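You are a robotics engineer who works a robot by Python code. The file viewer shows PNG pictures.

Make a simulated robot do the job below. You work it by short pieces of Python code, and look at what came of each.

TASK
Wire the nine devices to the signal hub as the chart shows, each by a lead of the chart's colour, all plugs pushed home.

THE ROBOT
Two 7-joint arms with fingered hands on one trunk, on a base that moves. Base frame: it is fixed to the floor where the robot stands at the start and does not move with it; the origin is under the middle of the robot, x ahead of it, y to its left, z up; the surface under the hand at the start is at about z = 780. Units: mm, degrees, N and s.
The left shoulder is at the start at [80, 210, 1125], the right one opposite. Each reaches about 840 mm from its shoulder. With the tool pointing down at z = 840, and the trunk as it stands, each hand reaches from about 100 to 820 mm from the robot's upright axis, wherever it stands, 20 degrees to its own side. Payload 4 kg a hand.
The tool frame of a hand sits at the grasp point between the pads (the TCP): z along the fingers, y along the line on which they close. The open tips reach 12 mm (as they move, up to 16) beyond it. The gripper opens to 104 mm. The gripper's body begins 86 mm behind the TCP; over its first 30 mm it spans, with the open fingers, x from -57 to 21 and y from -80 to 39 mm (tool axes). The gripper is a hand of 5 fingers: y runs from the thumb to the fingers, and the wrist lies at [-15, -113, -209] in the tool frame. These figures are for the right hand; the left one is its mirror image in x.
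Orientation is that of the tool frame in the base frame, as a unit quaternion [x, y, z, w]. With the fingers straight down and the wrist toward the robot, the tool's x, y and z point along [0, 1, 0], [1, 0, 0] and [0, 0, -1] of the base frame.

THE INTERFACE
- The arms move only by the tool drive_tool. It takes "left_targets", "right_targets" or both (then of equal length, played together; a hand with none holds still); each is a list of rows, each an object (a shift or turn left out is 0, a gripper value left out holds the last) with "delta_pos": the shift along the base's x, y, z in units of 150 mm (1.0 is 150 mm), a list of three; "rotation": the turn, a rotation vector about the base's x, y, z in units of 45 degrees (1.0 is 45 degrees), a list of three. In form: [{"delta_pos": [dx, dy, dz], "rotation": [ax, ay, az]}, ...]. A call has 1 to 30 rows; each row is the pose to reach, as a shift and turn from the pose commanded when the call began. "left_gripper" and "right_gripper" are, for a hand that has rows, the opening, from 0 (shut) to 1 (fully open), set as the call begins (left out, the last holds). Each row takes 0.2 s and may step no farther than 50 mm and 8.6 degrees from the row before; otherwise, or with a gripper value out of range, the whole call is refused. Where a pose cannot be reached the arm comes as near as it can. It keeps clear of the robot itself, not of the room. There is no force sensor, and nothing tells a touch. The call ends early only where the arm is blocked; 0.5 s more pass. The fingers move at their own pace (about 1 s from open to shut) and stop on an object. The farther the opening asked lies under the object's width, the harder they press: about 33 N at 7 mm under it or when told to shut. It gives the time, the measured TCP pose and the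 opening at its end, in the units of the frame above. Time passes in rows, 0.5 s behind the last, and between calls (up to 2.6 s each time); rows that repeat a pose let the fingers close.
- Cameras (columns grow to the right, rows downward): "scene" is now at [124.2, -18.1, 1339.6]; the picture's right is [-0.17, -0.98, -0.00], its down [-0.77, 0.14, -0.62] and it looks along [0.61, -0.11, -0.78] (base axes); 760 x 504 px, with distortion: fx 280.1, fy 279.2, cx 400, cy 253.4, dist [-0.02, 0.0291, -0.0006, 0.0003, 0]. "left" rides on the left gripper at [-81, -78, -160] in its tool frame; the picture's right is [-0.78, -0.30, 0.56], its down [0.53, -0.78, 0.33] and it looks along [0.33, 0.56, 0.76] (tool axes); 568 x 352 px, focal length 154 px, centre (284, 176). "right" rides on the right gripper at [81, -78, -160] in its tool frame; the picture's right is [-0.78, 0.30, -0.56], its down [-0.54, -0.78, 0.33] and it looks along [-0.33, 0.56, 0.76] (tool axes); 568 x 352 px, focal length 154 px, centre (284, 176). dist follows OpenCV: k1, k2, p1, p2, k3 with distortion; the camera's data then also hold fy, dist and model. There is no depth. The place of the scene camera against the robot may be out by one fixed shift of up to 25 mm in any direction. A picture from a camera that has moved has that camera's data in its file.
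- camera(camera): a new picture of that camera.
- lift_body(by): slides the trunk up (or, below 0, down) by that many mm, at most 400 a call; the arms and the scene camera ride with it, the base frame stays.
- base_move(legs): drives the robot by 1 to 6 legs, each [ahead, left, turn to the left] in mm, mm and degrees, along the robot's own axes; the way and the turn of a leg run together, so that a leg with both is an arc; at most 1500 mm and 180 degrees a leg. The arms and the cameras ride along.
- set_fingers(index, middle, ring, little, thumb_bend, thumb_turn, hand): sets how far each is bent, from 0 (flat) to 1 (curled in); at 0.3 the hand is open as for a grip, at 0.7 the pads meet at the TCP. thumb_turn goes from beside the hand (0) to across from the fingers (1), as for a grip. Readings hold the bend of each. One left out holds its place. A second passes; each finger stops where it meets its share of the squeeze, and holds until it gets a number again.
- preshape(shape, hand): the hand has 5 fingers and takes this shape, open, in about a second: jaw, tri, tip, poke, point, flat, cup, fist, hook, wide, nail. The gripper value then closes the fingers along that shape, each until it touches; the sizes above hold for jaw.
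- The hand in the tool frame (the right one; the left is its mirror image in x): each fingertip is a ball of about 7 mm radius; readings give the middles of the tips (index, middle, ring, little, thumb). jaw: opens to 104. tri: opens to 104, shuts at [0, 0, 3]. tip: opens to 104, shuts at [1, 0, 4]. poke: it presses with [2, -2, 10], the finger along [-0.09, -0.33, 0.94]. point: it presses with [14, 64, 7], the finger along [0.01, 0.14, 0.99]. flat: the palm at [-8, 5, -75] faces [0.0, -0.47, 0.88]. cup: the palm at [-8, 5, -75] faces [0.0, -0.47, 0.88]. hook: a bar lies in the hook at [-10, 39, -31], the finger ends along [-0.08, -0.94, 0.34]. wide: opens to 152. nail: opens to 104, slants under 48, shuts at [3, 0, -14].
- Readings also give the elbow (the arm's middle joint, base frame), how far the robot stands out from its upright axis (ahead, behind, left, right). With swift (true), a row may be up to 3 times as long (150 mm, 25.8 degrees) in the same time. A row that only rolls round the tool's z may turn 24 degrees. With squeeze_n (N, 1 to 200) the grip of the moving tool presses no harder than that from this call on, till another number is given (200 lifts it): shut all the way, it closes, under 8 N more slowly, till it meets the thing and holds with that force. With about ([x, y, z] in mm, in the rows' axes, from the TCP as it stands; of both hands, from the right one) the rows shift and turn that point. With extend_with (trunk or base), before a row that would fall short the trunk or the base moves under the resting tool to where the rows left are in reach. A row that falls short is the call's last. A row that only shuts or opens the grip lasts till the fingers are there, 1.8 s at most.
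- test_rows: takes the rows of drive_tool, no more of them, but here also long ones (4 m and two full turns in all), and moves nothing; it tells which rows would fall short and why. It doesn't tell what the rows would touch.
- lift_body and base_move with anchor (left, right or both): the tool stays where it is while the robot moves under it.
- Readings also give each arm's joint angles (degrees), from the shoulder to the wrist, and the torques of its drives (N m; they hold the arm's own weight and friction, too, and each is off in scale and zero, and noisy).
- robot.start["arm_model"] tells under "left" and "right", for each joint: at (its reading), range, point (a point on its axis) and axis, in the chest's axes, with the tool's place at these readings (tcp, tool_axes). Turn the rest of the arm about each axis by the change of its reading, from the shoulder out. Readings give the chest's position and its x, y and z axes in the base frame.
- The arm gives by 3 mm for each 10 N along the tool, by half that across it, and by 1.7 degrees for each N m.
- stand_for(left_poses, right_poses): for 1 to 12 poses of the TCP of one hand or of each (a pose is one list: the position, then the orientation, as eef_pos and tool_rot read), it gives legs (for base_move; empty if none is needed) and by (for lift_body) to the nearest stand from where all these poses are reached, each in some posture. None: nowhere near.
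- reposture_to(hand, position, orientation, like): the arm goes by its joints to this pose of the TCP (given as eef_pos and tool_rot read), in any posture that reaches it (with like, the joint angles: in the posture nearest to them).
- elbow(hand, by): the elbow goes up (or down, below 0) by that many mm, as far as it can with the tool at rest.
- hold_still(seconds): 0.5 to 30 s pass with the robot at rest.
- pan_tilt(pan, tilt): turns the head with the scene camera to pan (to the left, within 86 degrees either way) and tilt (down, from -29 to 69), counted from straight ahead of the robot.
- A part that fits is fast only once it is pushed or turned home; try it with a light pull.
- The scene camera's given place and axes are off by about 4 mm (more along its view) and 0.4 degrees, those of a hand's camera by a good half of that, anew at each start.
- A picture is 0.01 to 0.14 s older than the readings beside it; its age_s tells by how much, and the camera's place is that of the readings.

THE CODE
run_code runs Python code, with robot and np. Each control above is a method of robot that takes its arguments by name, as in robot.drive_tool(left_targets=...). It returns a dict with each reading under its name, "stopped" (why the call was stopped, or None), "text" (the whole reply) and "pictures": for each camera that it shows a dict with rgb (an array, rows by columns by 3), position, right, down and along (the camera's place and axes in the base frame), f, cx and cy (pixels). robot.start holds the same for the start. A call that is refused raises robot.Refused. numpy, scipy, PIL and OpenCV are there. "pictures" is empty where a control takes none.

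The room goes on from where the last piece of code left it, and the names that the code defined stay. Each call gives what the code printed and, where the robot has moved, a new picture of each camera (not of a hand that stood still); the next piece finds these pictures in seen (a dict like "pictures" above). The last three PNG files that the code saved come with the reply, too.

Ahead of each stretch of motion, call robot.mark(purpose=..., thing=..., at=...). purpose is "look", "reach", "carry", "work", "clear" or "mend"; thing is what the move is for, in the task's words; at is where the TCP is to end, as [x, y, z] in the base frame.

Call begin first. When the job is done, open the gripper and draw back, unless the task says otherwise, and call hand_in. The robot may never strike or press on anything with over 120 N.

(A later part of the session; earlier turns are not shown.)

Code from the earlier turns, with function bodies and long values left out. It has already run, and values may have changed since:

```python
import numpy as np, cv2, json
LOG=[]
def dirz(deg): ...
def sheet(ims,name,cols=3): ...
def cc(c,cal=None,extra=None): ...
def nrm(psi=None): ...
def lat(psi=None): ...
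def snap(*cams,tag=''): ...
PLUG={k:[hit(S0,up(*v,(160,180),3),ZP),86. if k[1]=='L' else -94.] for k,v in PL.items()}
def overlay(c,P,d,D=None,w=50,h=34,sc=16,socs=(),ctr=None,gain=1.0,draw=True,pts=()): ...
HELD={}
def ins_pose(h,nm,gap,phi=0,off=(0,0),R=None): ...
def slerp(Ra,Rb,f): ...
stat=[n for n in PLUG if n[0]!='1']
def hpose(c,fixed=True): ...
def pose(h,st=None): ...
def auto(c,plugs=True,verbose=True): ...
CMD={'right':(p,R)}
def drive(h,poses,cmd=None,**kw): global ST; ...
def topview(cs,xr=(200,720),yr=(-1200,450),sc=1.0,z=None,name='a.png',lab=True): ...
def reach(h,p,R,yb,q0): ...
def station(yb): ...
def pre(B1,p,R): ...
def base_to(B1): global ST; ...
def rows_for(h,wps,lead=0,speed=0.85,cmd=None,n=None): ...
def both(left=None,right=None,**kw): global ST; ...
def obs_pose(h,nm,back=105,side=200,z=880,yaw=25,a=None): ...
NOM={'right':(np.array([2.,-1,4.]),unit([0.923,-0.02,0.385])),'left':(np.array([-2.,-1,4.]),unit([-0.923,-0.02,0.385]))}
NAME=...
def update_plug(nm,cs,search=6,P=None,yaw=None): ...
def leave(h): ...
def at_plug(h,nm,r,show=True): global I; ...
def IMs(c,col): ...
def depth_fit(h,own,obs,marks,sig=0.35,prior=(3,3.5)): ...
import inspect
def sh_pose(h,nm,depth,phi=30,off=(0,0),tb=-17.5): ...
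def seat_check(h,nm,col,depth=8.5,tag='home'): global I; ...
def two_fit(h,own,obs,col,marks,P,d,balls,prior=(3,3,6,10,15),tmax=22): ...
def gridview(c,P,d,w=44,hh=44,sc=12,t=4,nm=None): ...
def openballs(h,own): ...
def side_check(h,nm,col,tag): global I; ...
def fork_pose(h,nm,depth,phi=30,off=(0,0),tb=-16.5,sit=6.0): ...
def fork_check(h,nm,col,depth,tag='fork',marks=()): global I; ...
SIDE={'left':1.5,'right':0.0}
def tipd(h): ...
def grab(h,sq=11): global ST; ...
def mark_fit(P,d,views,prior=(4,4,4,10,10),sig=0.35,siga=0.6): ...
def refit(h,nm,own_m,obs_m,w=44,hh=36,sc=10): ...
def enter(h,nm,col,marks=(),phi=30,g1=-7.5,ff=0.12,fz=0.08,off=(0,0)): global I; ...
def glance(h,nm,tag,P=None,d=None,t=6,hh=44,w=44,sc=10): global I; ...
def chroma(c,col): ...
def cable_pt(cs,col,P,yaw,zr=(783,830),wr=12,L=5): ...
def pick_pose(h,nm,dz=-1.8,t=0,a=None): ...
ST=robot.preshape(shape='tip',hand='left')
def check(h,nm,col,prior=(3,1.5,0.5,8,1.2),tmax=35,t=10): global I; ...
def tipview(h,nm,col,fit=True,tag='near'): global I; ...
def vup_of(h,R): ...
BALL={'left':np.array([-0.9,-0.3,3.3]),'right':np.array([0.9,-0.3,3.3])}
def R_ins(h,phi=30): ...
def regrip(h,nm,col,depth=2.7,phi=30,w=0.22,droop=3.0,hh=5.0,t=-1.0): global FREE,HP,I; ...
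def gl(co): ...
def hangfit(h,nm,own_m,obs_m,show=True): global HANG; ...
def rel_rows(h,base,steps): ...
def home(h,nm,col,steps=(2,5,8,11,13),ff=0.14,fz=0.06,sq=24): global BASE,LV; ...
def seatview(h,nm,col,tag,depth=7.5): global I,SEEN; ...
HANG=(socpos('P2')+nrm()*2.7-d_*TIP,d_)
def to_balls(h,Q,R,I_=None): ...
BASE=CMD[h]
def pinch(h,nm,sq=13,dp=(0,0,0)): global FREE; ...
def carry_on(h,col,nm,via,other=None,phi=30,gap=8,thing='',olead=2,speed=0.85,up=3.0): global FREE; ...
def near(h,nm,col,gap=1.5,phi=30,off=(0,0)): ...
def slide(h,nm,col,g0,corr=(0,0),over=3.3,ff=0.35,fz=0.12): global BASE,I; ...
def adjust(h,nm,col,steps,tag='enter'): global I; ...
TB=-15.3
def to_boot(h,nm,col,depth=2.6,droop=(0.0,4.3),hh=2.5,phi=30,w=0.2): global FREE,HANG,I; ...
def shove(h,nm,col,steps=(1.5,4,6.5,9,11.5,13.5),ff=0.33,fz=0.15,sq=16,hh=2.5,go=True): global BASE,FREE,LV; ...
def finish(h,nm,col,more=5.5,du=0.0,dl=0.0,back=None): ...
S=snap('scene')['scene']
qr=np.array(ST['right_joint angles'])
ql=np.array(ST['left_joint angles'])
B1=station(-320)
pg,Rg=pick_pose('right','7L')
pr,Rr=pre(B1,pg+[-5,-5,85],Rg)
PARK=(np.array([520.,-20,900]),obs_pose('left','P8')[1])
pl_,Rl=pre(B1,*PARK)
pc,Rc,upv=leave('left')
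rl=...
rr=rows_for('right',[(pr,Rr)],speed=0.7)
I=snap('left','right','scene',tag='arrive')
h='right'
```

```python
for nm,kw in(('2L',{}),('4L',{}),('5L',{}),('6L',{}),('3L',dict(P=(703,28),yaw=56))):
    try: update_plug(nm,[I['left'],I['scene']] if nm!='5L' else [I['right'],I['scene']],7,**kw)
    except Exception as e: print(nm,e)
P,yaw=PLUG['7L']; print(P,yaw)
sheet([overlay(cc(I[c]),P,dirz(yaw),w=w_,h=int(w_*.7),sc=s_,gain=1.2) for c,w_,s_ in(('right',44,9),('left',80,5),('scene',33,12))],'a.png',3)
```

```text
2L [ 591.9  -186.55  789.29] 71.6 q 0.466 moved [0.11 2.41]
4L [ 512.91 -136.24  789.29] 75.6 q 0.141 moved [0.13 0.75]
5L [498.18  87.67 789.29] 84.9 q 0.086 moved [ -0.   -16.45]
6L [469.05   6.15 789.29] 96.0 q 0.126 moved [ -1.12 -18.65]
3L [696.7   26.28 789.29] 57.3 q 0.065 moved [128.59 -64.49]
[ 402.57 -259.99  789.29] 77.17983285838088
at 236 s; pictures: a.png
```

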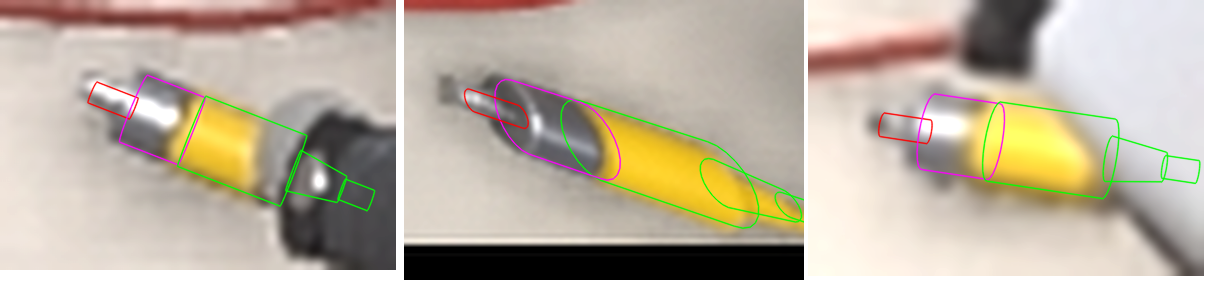

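```python
PLUG['7L'][0]=P+dirz(yaw)*2.0
for n_ in('5L','6L','7R','8R','7L'):
    if n_ in stat: stat.remove(n_)
def down(h,nm,thing,dz=-1.2,t=0.0,w=None,purpose='reach'):
    pg,Rg=pick_pose(h,nm,dz,t); p0,R0_=pose(h); robot.mark(purpose=purpose,thing=thing,at=pg.round(1).tolist())
    a={h:rows_for(h,[(pg+(p0-pg)*[.08,.08,0]+[0,0,30],Rg),(pg,Rg)],speed=0.5)}
    if w is not None: a[h+'_gripper']=w
    r=both(**a); CMD[h]=(pg,Rg); at_plug(h,nm,r)
down(h,'7L','yellow plug for hub port 8',dz=-0.5)
```

```text
rows 11 t 239.1 None right [402.8, -258.0, 793.0] w 21.2 q [ -9.  17. -43. 104. -12. -81.  70.] el [ 121. -540.  835.]
pinch-plug along,side,up [ 1.59  0.37 -0.15] tips [-0.1, 16.8, 4.1] [0.4, -19.1, 3.3] tq [-0.94, 6.21, 1.39, 3.41, -0.18, 0.1, -0.02]
at 239 s; pictures: scene, right, a.png
```

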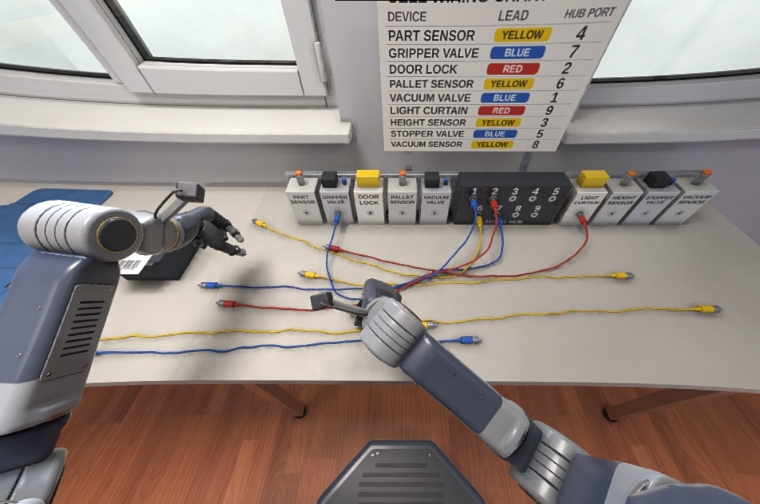

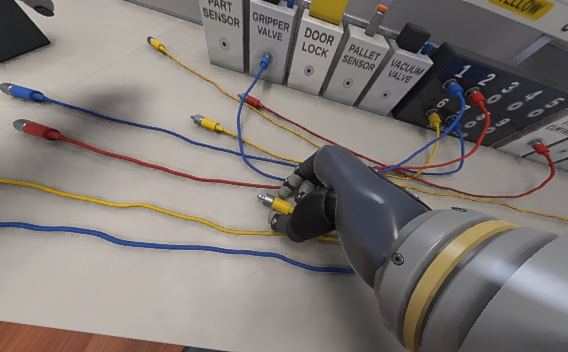

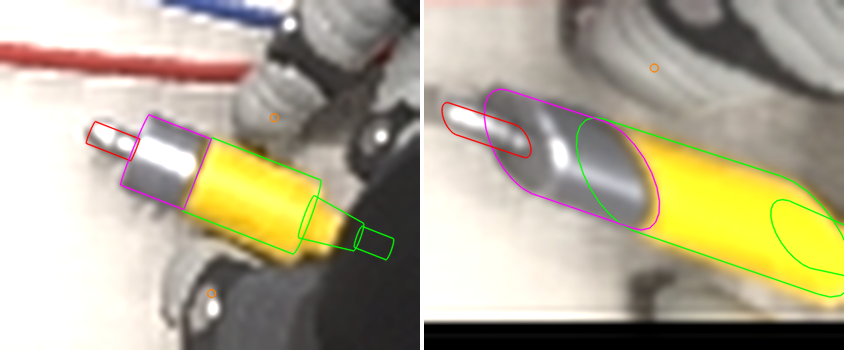

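```python
pinch(h,'7L',dp=(-1.0,0,0))
```

```text
right t 239.8 None w 6.8 tips [0.8, 13.1, 5.6] [0.2, -14.4, 2.3] F [-1.7  -0.57 -0.13]
tip distance 27.5 ball heights [-0.3, 2.9]
HELD [-0.46 -0.65  4.91]
at 240 s; pictures: scene, right
```

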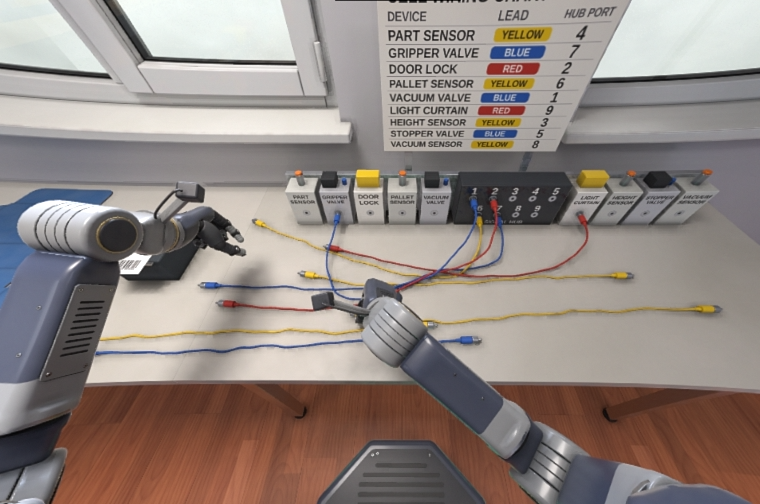

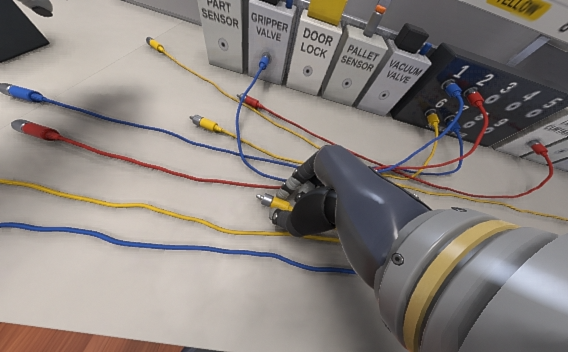

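```python
pinch(h,'7L',dp=(0,0,0.7))
I=snap('right','left',tag='closed 7L')
for c in I.values(): auto(c,verbose=False)
p,R=pose(h); ft=[p+R@np.array(ST[h+'_fingertips'][i]) for i in(0,4)]; P,yaw=PLUG['7L']
sheet([overlay(cc(I[c]),P,dirz(yaw),w=w_,h=int(w_*.8),sc=s_,pts=ft,gain=1.2) for c,w_,s_ in(('right',55,8),('left',110,4))],'a.png',2)
```

```text
right t 240.5 None w 9.1 tips [1.4, 10.3, 3.6] [-0.5, -12.2, 2.8] F [ 2.81  1.6  -0.42]
tip distance 22.5 ball heights [-0.1, 0.2]
HELD [ 1.46 -0.95  3.66]
at 240 s; pictures: scene, a.png
```

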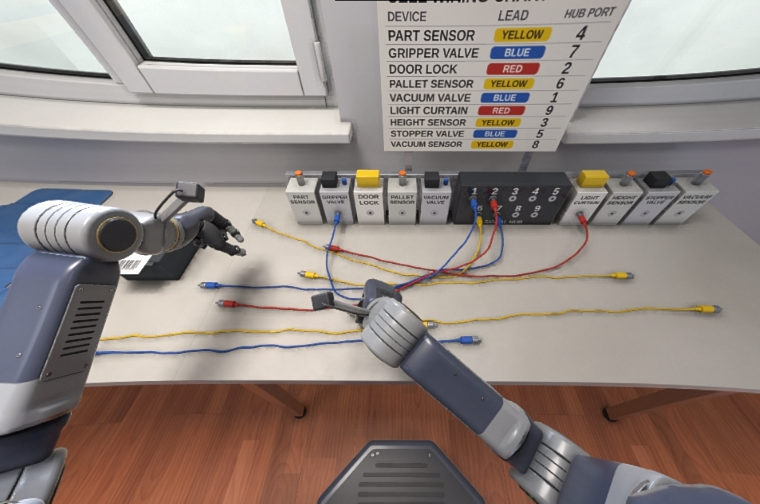

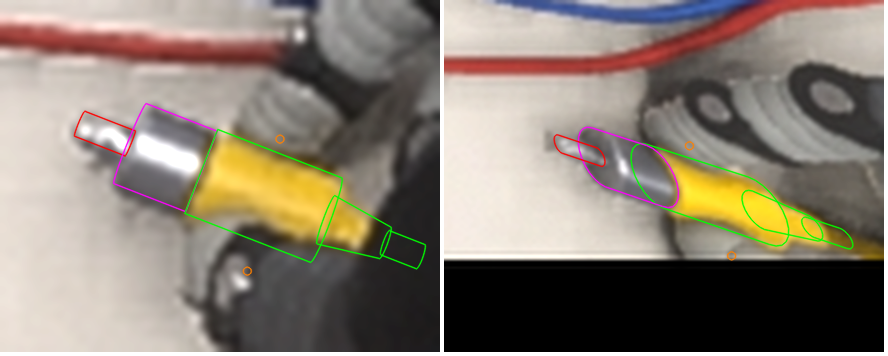

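```python
p0,Ra=CMD[h]
carry_on(h,'y','P8',[(p0+[2,-2,28],0),((468,-350,890),0.3),((535,-560,908),0.75),((562,-655,875),0.97)],other=[obs_pose('left','P8',100,215,885,25)],thing='yellow plug to hub port 8',speed=0.85,up=0.5,gap=10,olead=3)
```

```text
rows 21 t 245.8 None left [569.2, -446.6, 887.8] w 25.3 q [ -2.  64. -63.  74.  19. -84.  94.] el [ 334. -124.  984.] right [607.0, -662.9, 822.7] w 7.2 q [ 13.  49.  -5.  64.  -3. -93.  93.] el [ 250. -596.  909.]
fix [-0.58  0.86 -0.05] [ 0.06  0.19 -0.39] tips [0.8, 12.2, 4.7] [0.8, -12.7, 2.7] w 7.2
dx [-0.3   0.01 -0.11  1.97 -0.7 ] P [ 1.23 -0.94  3.44] d [92.54  3.43 37.74] tip [29.92  0.12 15.14] score 15.0
P8 tip along,left,up [-13.94   2.47  -2.22] yaw -2.0 pitch -0.7
at 246 s; pictures: scene, right, left, a.png
```

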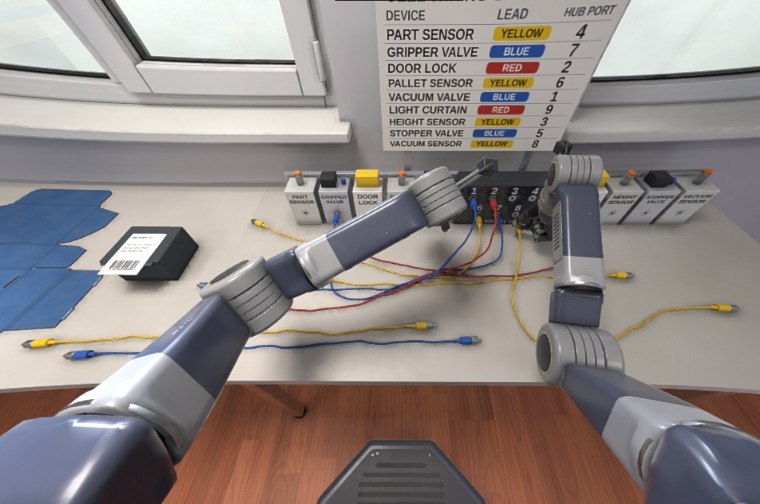

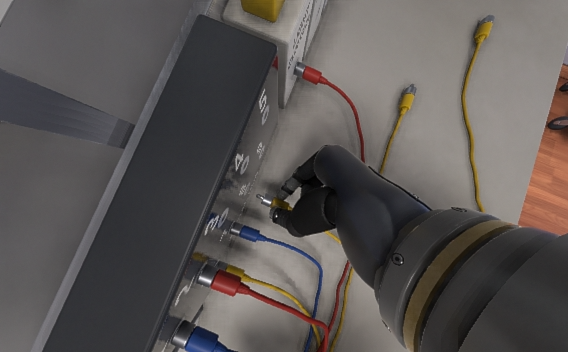

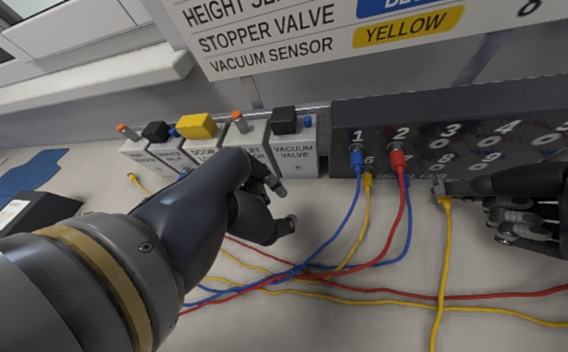

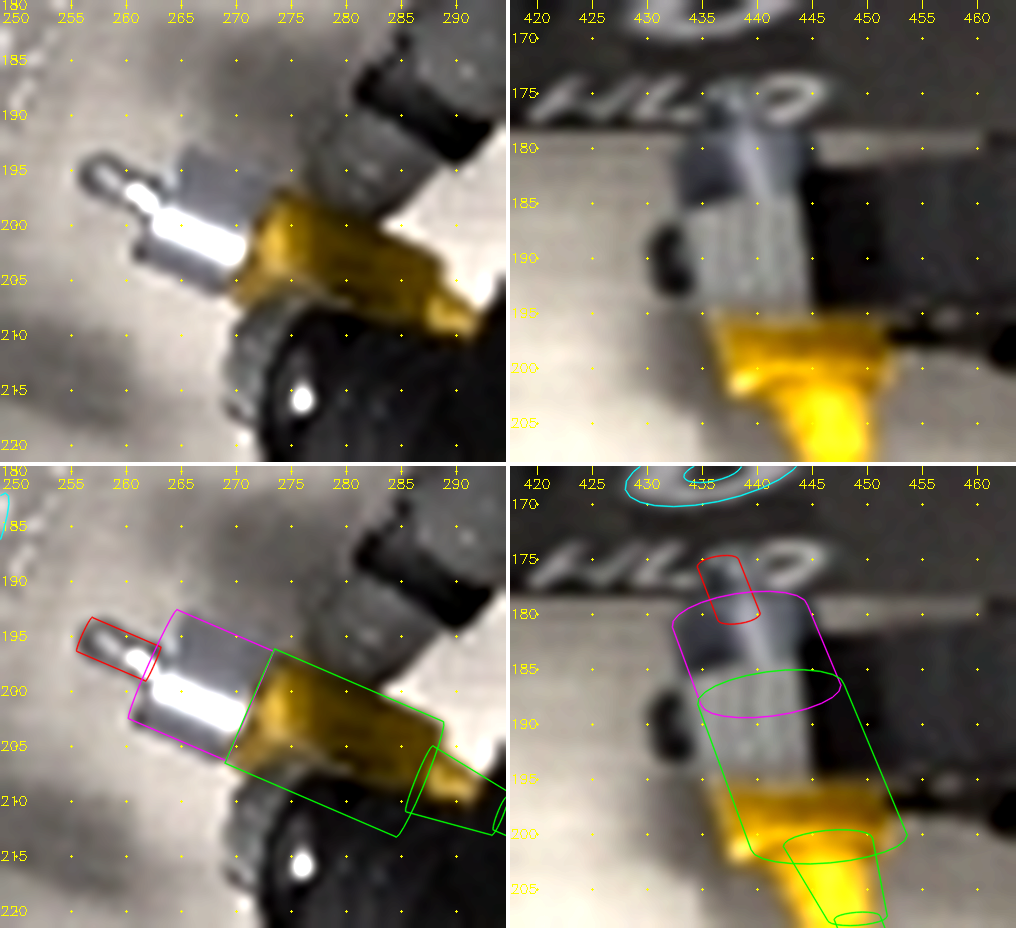

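```python
depth_fit(h,I[h],I['left'],[(29.5,(437.2,176.3)),(17,(439.4,183)),(-9,(444.8,199.5))])
near(h,'P8','y',gap=1.8,off=(0.1,0.3))
```

```text
depth [ 1.   -3.11] res [ 0.06  0.02 -0.1 ] P [ 0.83 -0.55  4.28] d [94.35  1.32 33.1 ]
P8 tip along,left,up [-14.03   2.39  -1.55] yaw -2.3 pitch 2.3
right t 246.9 None w 7.2 tips [0.8, 12.2, 4.7] [0.8, -12.7, 2.7] F [ 0.64 -0.44  0.3 ]
hand: P8 tip along,left,up [-1.06  0.41  1.98] yaw -0.1 pitch 0.4
dx [ 0.03  0.11 -0.04 -0.36 -0.08] P [ 0.86 -0.44  4.24] d [94.41  0.68 32.97] tip [30.13 -0.23 14.47] score 15.9
plug: P8 tip along,left,up [-1.04  0.44  2.1 ] yaw 0.2 pitch 0.7
at 247 s; pictures: scene, right, a.png
```

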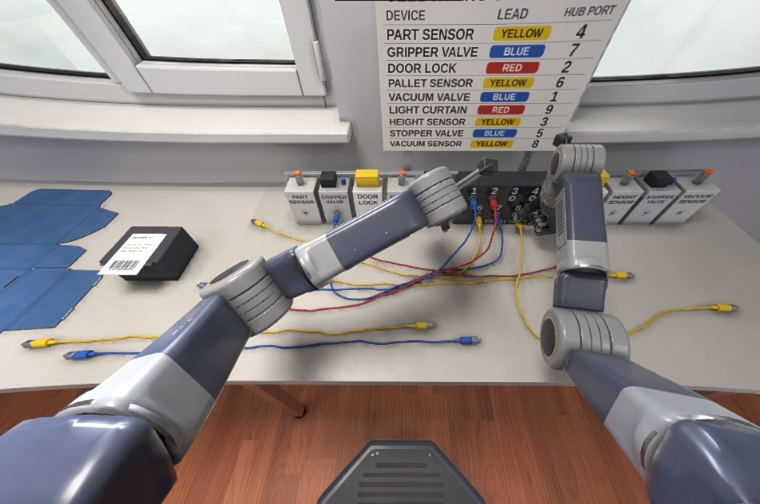

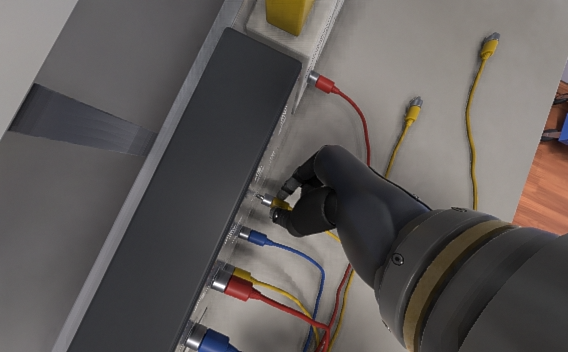

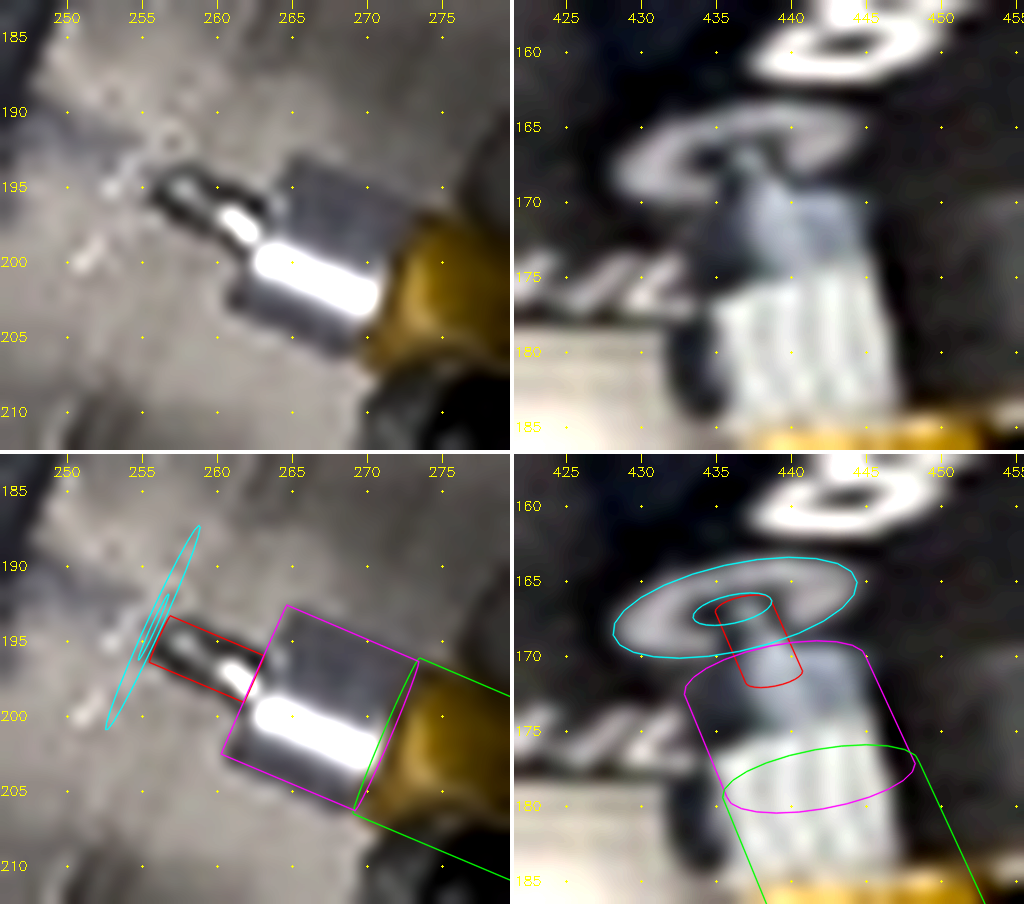

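```python
drive(h,rel_rows(h,CMD[h],[(0,-0.3,-1.7)]),cmd=CMD[h]); tipview(h,'P8','y')
```

```text
right t 247.4 None w 7.2 tips [0.8, 12.2, 4.7] [0.8, -12.7, 2.7] F [ 0.37 -0.33  0.43]
hand: P8 tip along,left,up [-1.01  0.78  0.39] yaw 0.2 pitch 0.6
dx [ 0.05 -0.05 -0.03 -0.18 -0.07] P [ 0.92 -0.49  4.24] d [94.45  0.36 32.85] tip [30.2  -0.37 14.42] score 15.2
plug: P8 tip along,left,up [-0.95  0.87  0.52] yaw 0.3 pitch 0.8
at 248 s; pictures: scene, a.png
```

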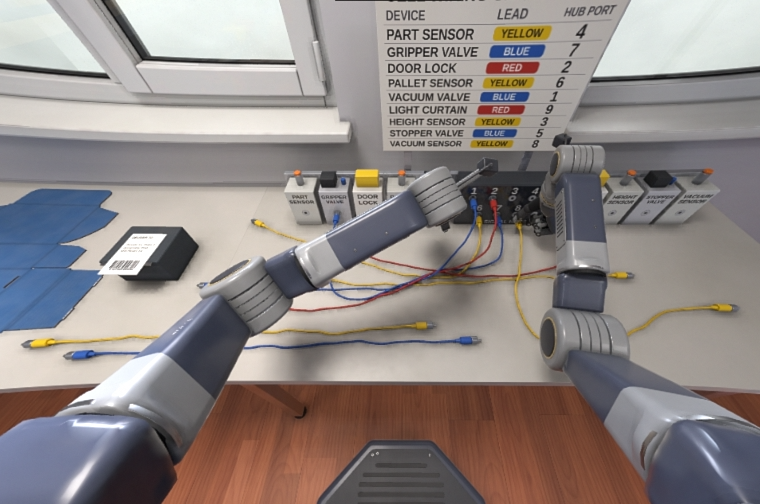

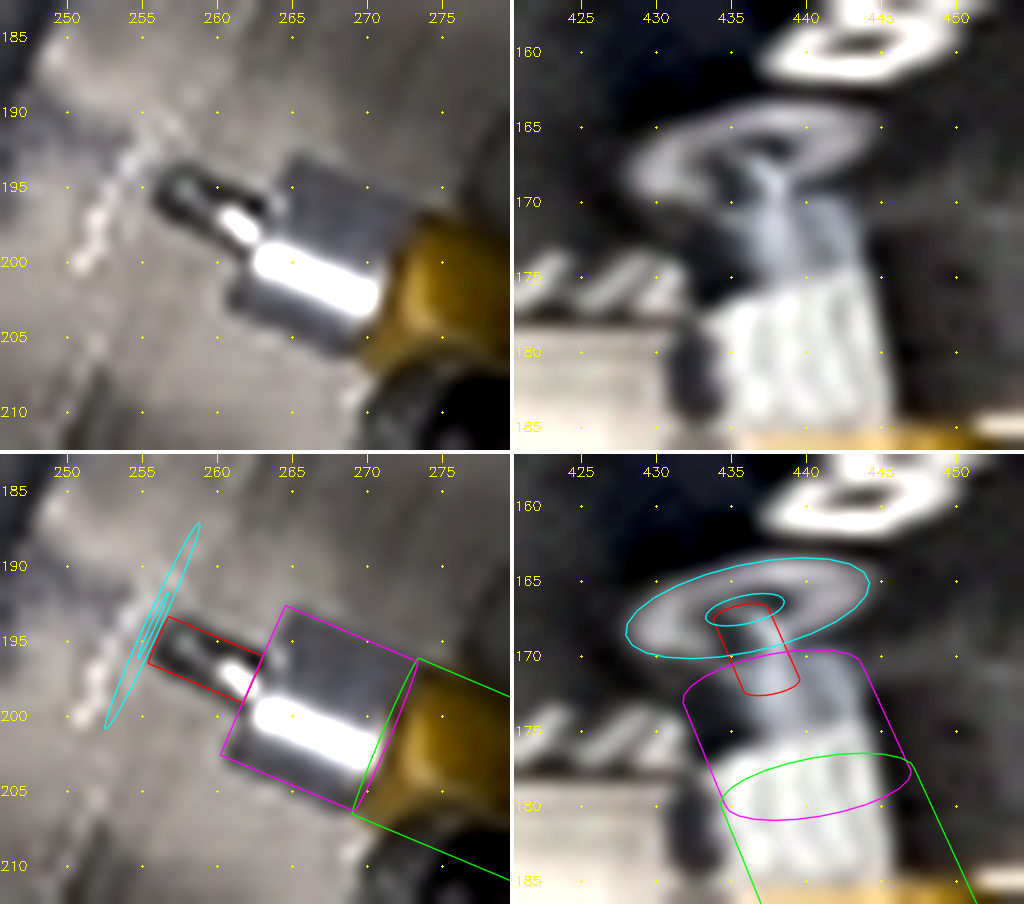

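```python
FREE=ST
slide(h,'P8','y',1.0,corr=(-0.4,0.1),over=3.5)
```

```text
right t 249.0 None w 8.2 tips [0.5, 10.9, 3.8] [-0.1, -11.4, 2.2] F [5.13 1.13 0.84]
hand: P8 tip along,left,up [ 4.03  0.74 -0.65] yaw 0.3 pitch 0.5
dx [-2.1  -0.05 -0.01  1.66 -0.06] P [-1.06 -0.55  3.54] d [94.43  3.26 32.74] tip [28.22  0.46 13.69] score 8.2
plug: P8 tip along,left,up [ 1.92 -0.02 -1.06] yaw -1.2 pitch -0.2
at 249 s; pictures: scene, right, a.png
```

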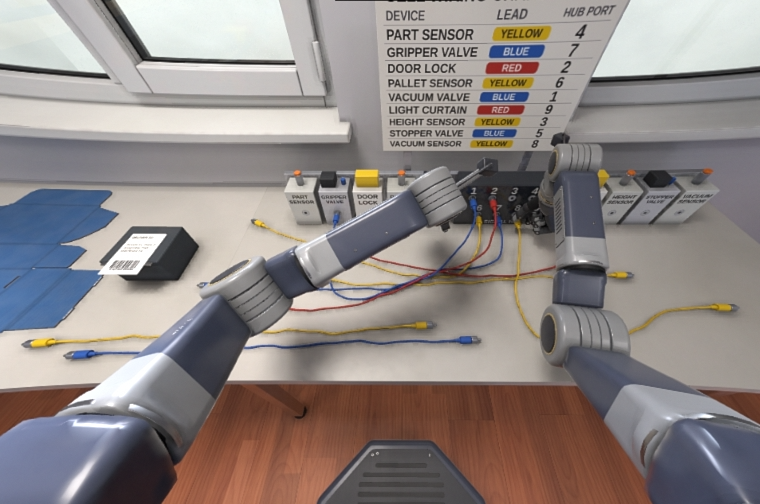

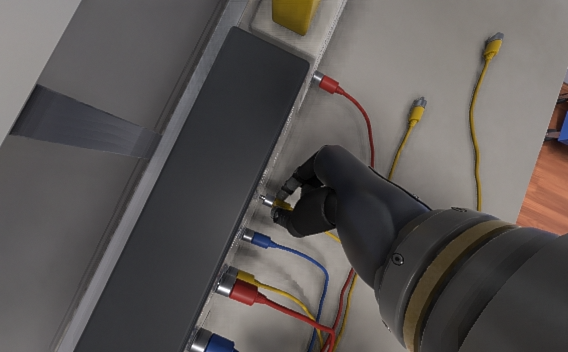

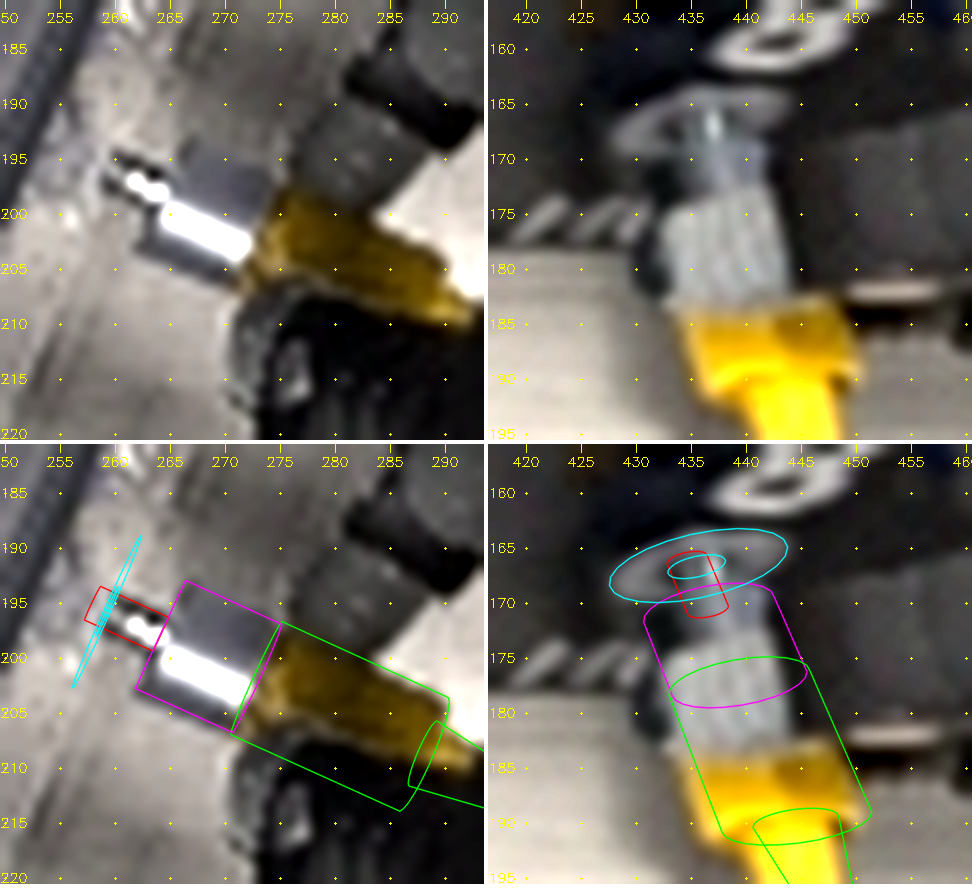

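```python
adjust(h,'P8','y',[(0,0.2,1.4),(0.3,0.4,2.5)])
```

```text
right t 249.9 None w 8.3 tips [0.5, 10.9, 3.8] [-0.5, -11.4, 3.3] F [4.76 1.09 1.49]
hand: P8 tip along,left,up [4.88 0.16 1.78] yaw 0.3 pitch 0.5
dx [-2.34 -0.03  0.03  2.84 -0.  ] P [-1.29 -0.53  3.5 ] d [94.32  5.31 32.8 ] tip [27.95  1.12 13.67] score 8.6
plug: P8 tip along,left,up [ 2.52 -1.14  0.98] yaw -2.1 pitch -0.9
at 250 s; pictures: scene, a.png
```

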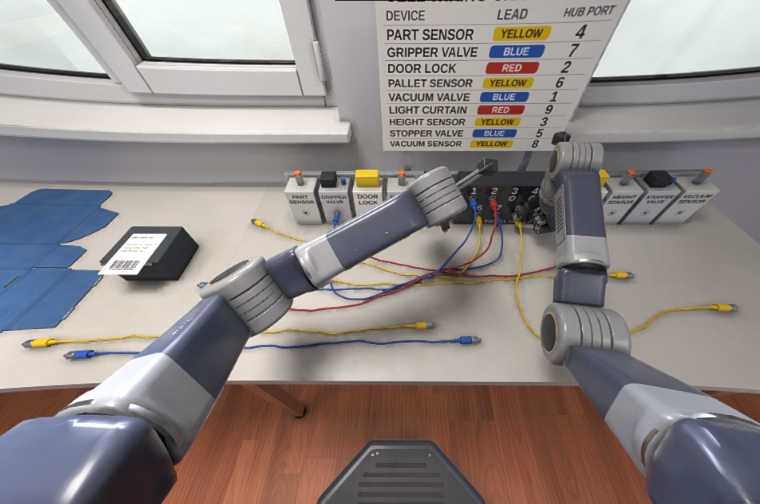

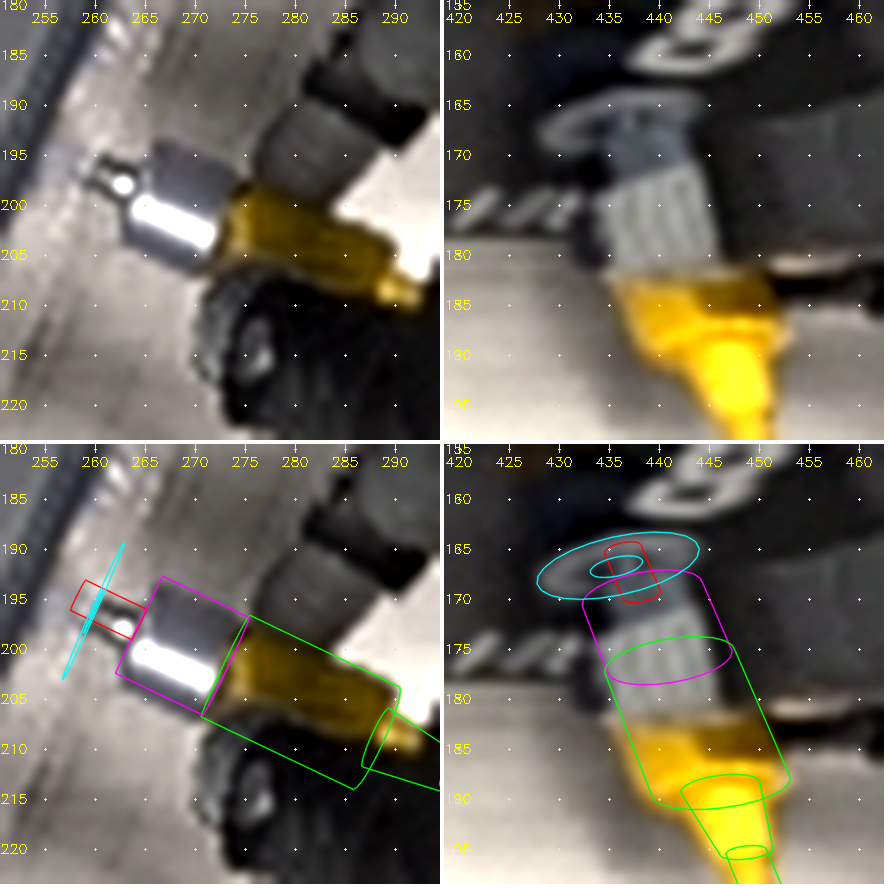

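```python
exec(inspect.getsource(to_boot).replace("[0][0],0)*0.7","[0][0],0)*0.15"))
to_boot(h,'P8','y'); shove(h,'P8','y',go=False)
```

```text
right t 251.8 None w 20.2 tips [-0.1, 17.8, 4.6] [0.0, -17.6, 2.3] F [-0.49  0.32  0.35]
P8 tip along,left,up [2.79 0.13 0.72] body [-28.02   2.61  -1.62] yaw -4.6 pitch 4.3
boot from balls: along, pinch axis, depth error [-0.   -2.87 -1.59]
at 252 s; pictures: scene, right, a.png
```

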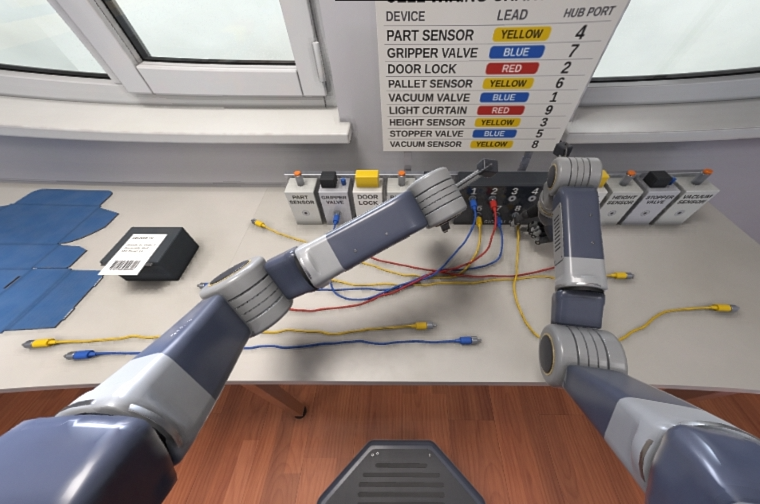

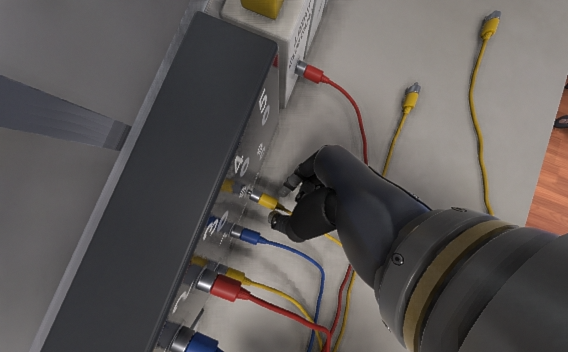

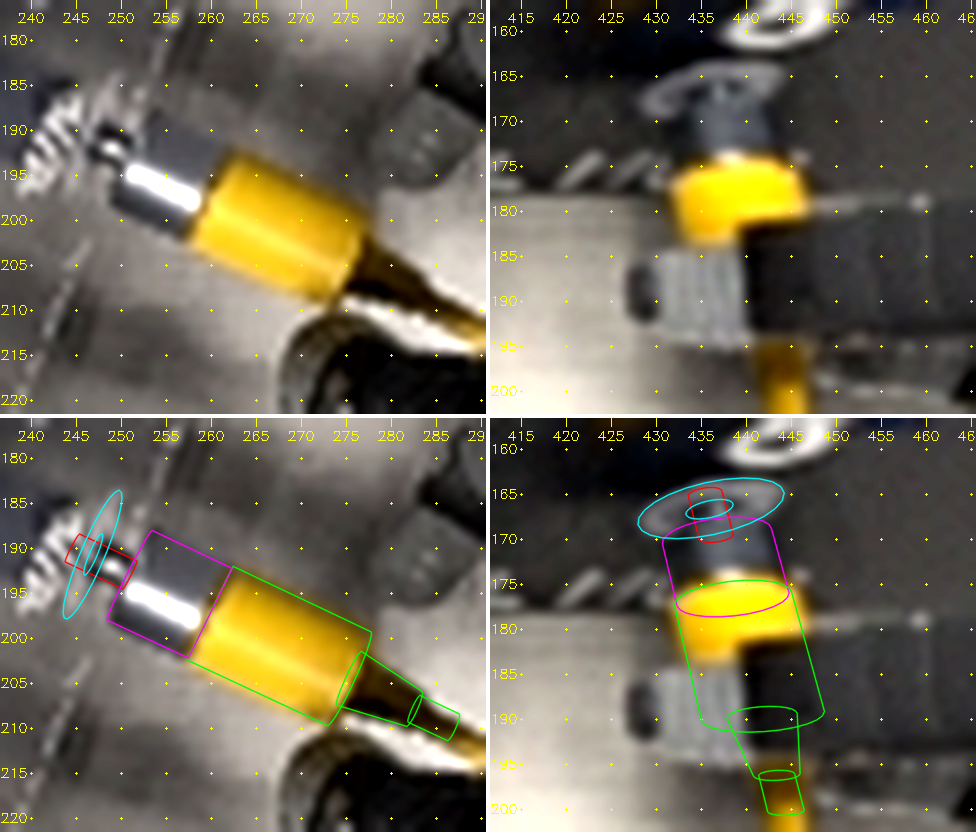

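```python
hangfit(h,'P8',[(10.5,(260,197.5),1),(-10.5,(275.7,204.5),1),(26,(249,192))],[(28,(436,166.6)),(8,(439.3,178)),(-23,(444.2,198))],show=False)
def shove(h,nm,col,steps=(1.5,4,6.5,9,11.5,13.5,15),ff=0.58,fz=0.2,sq=16,hh=2.5,go=True):
    global BASE,LV,FREE
    P,d=HANG; p,R=hpose(I[h]); e=P+d*TB-(p+R@BALL[h]); v=vup_of(h,R); er=np.array([e@nrm(),e@R[:,1],e@v-hh]); print('boot from balls: along, pinch axis, depth error',er)
    if not go: return
    sg=1 if h=='right' else -1; robot.mark(purpose='work',thing='plug home in '+NAME[nm],at=(CMD[h][0]+nrm()*6).round(1).tolist())
    if abs(er[0])>1.6 or abs(er[1])>2.0 or abs(er[2])>1.4:
        pc,Rc=CMD[h]; drive(h,[(pc+nrm()*er[0]+R[:,1]*er[1]+v*er[2],Rc)],cmd=CMD[h]); er=er*0
    BASE=CMD[h]; LV=np.array([d@lat(),d[2]])*43.0; print('level by',LV); FREE=ST
    st=[(0,0,0)]+[(s+er[0]*min(1,s/3),LV[0]*min(1,s/3)+sg*ff*np.clip(s-0.5,0,9),LV[1]*min(1,s/3)+fz*np.clip(s-0.5,0,9)) for s in steps]
    drive(h,rel_rows(h,BASE,st),cmd=BASE,**{h+'_gripper':0.0,'squeeze_n':sq}); seatview(h,nm,col,'push',6.5)
shove(h,'P8','y')
```

```text
res [-0.21  0.03  0.09 -0.03  0.12 -0.13  0.21 -0.07]
P8 tip along,left,up [2.37 0.19 1.35] body [-28.45   2.58  -0.99] yaw -4.4 pitch 4.3
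plug centre from the balls: along 14.8, pinch axis -2.7, depth h 3.1
boot from balls: along, pinch axis, depth error [-0.43 -3.11 -1.02]
right t 252.4 None w 20.2 tips [-0.1, 17.8, 4.6] [0.0, -17.6, 2.3] F [ 1.44 -0.17 -2.08]
level by [-3.31  3.25]
right t 255.1 None w 8.9 tips [0.5, 9.7, 4.5] [-7.7, -8.2, 0.5] F [17.14  2.13  5.31]
P8 tip along,left,up [4.4  0.21 0.11] body [-26.57   1.39   0.74] yaw -2.2 pitch -1.2
balls mid [-40.7   4.8  -3.3]
at 255 s; pictures: scene, right, a.png
```

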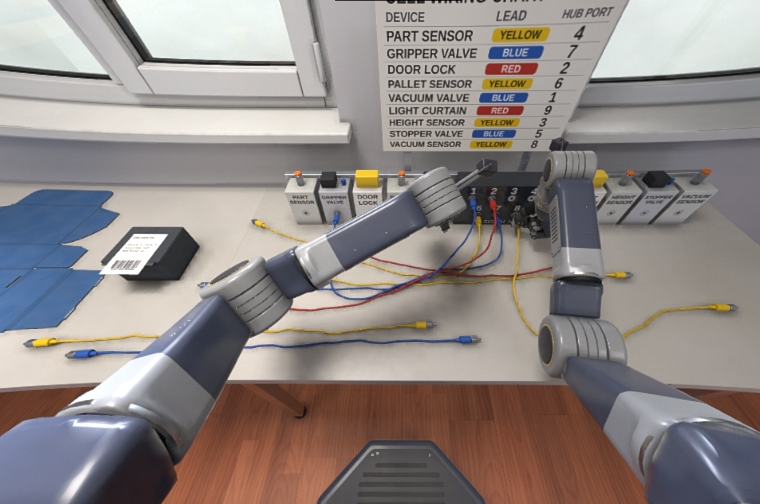

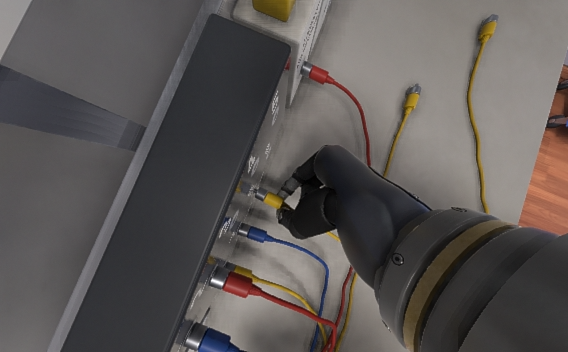

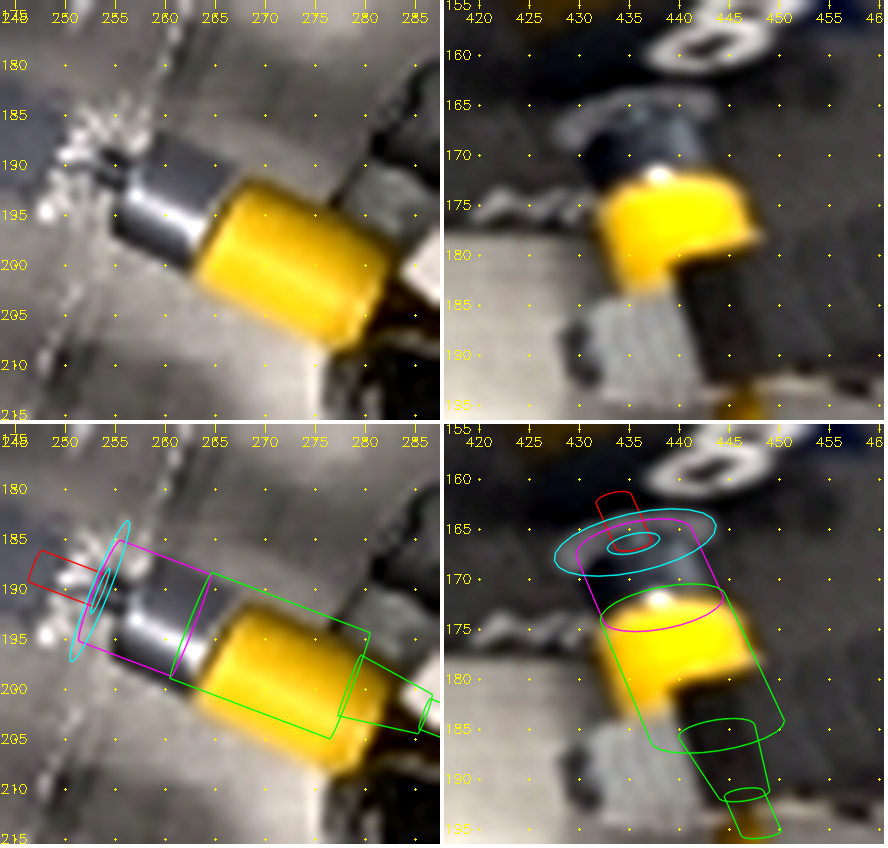

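```python
drive(h,rel_rows(h,CMD[h],[(-2.5,-1.8,-0.4),(-3.5,-3.4,-0.8),(-2.5,-4.2,-0.9),(0,-4.0,-0.8)]),cmd=CMD[h]); seatview(h,'P8','y','push',7.0)
```

```text
right t 256.2 None w 9.0 tips [2.1, 9.6, 4.2] [-7.7, -8.2, 0.5] F [10.94  1.27  5.01]
P8 tip along,left,up [ 8.39 -1.   -0.47] body [-22.6   -0.2   -0.03] yaw -1.5 pitch -0.8
balls mid [-36.7   0.6  -3.2]
at 256 s; pictures: scene, right, a.png
```

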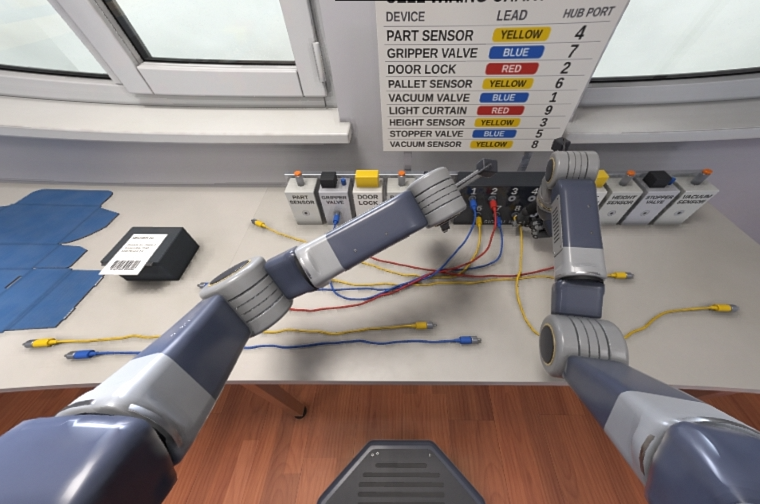

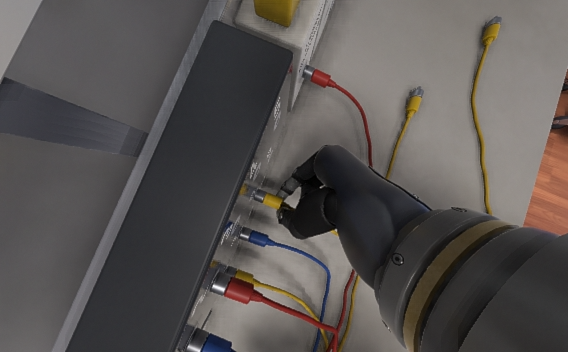

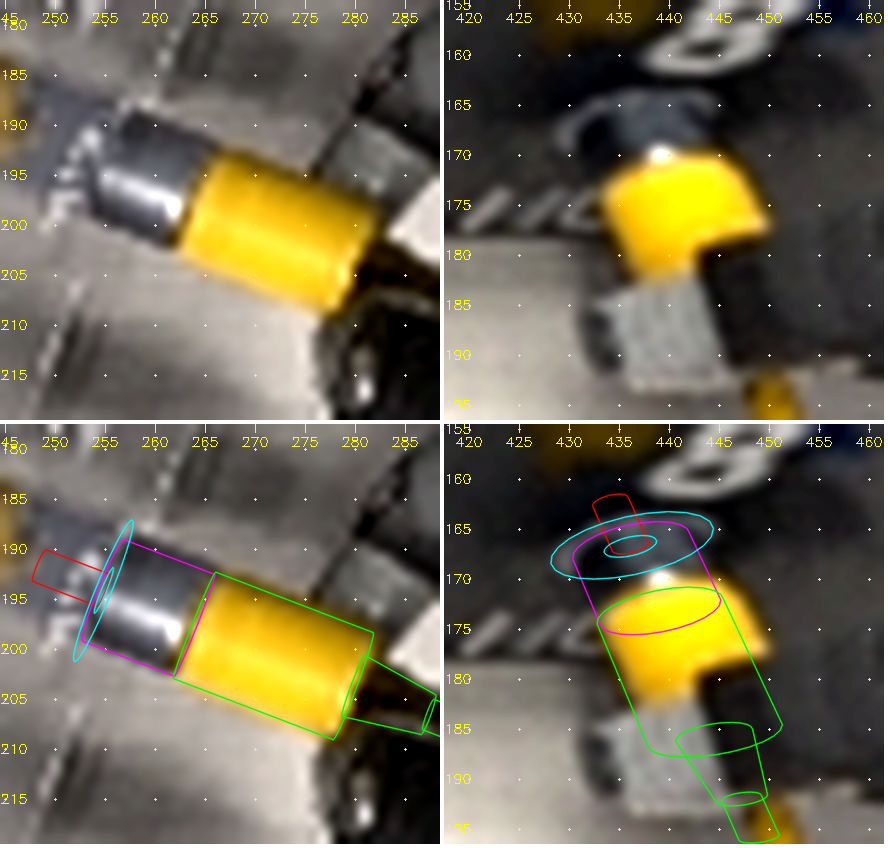

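```python
finish(h,'P8','y',du=-2.0,dl=0.3)
k=cc(LOG[223]); P,yaw=PLUG['2L']
sheet([overlay(cc(LOG[i]),P,dirz(yaw),w=w_,h=int(w_*.8),sc=s_,gain=1.2) for i,w_,s_ in((223,50,8),(224,50,8),(225,33,12))],'b.png',3)
for P_,yw in[((620,-194),0),((595,-192),0),((570,-190),0)]: print('b',P_,cable_pt([LOG[223],LOG[224]],'b',P_,yw,wr=22,zr=(790,835)))
for P_,yw in[((598,-150),60),((565,-212),60)]: print('y',P_,cable_pt([LOG[223],LOG[224]],'y',P_,yw,wr=12,zr=(783,795)))
```

```text
right t 257.7 None w 9.1 tips [2.0, 9.0, 3.8] [-3.5, -8.9, 1.2] F [-4.93  0.07  4.16]
P8 tip along,left,up [9.   0.49 0.35] body [-21.99  -0.01   0.03] yaw 0.9 pitch 0.6
balls mid [-38.1   2.   -4.7]
b (620, -194) (array([ 620.  , -189.35,  824.64]), np.float64(0.024597171316534664))
b (595, -192) (array([ 595.  , -184.48,  819.07]), np.float64(0.018594769142979688))
b (570, -190) (array([ 570.  , -177.1 ,  814.08]), np.float64(0.0287586571283736))
y (598, -150) (array([ 594.88, -148.2 ,  788.28]), np.float64(0.008865232664480348))
y (565, -212) (array([ 563.99, -211.42,  788.75]), np.float64(0.010025407028518334))
at 258 s; pictures: scene, right, a.png, b.png
```

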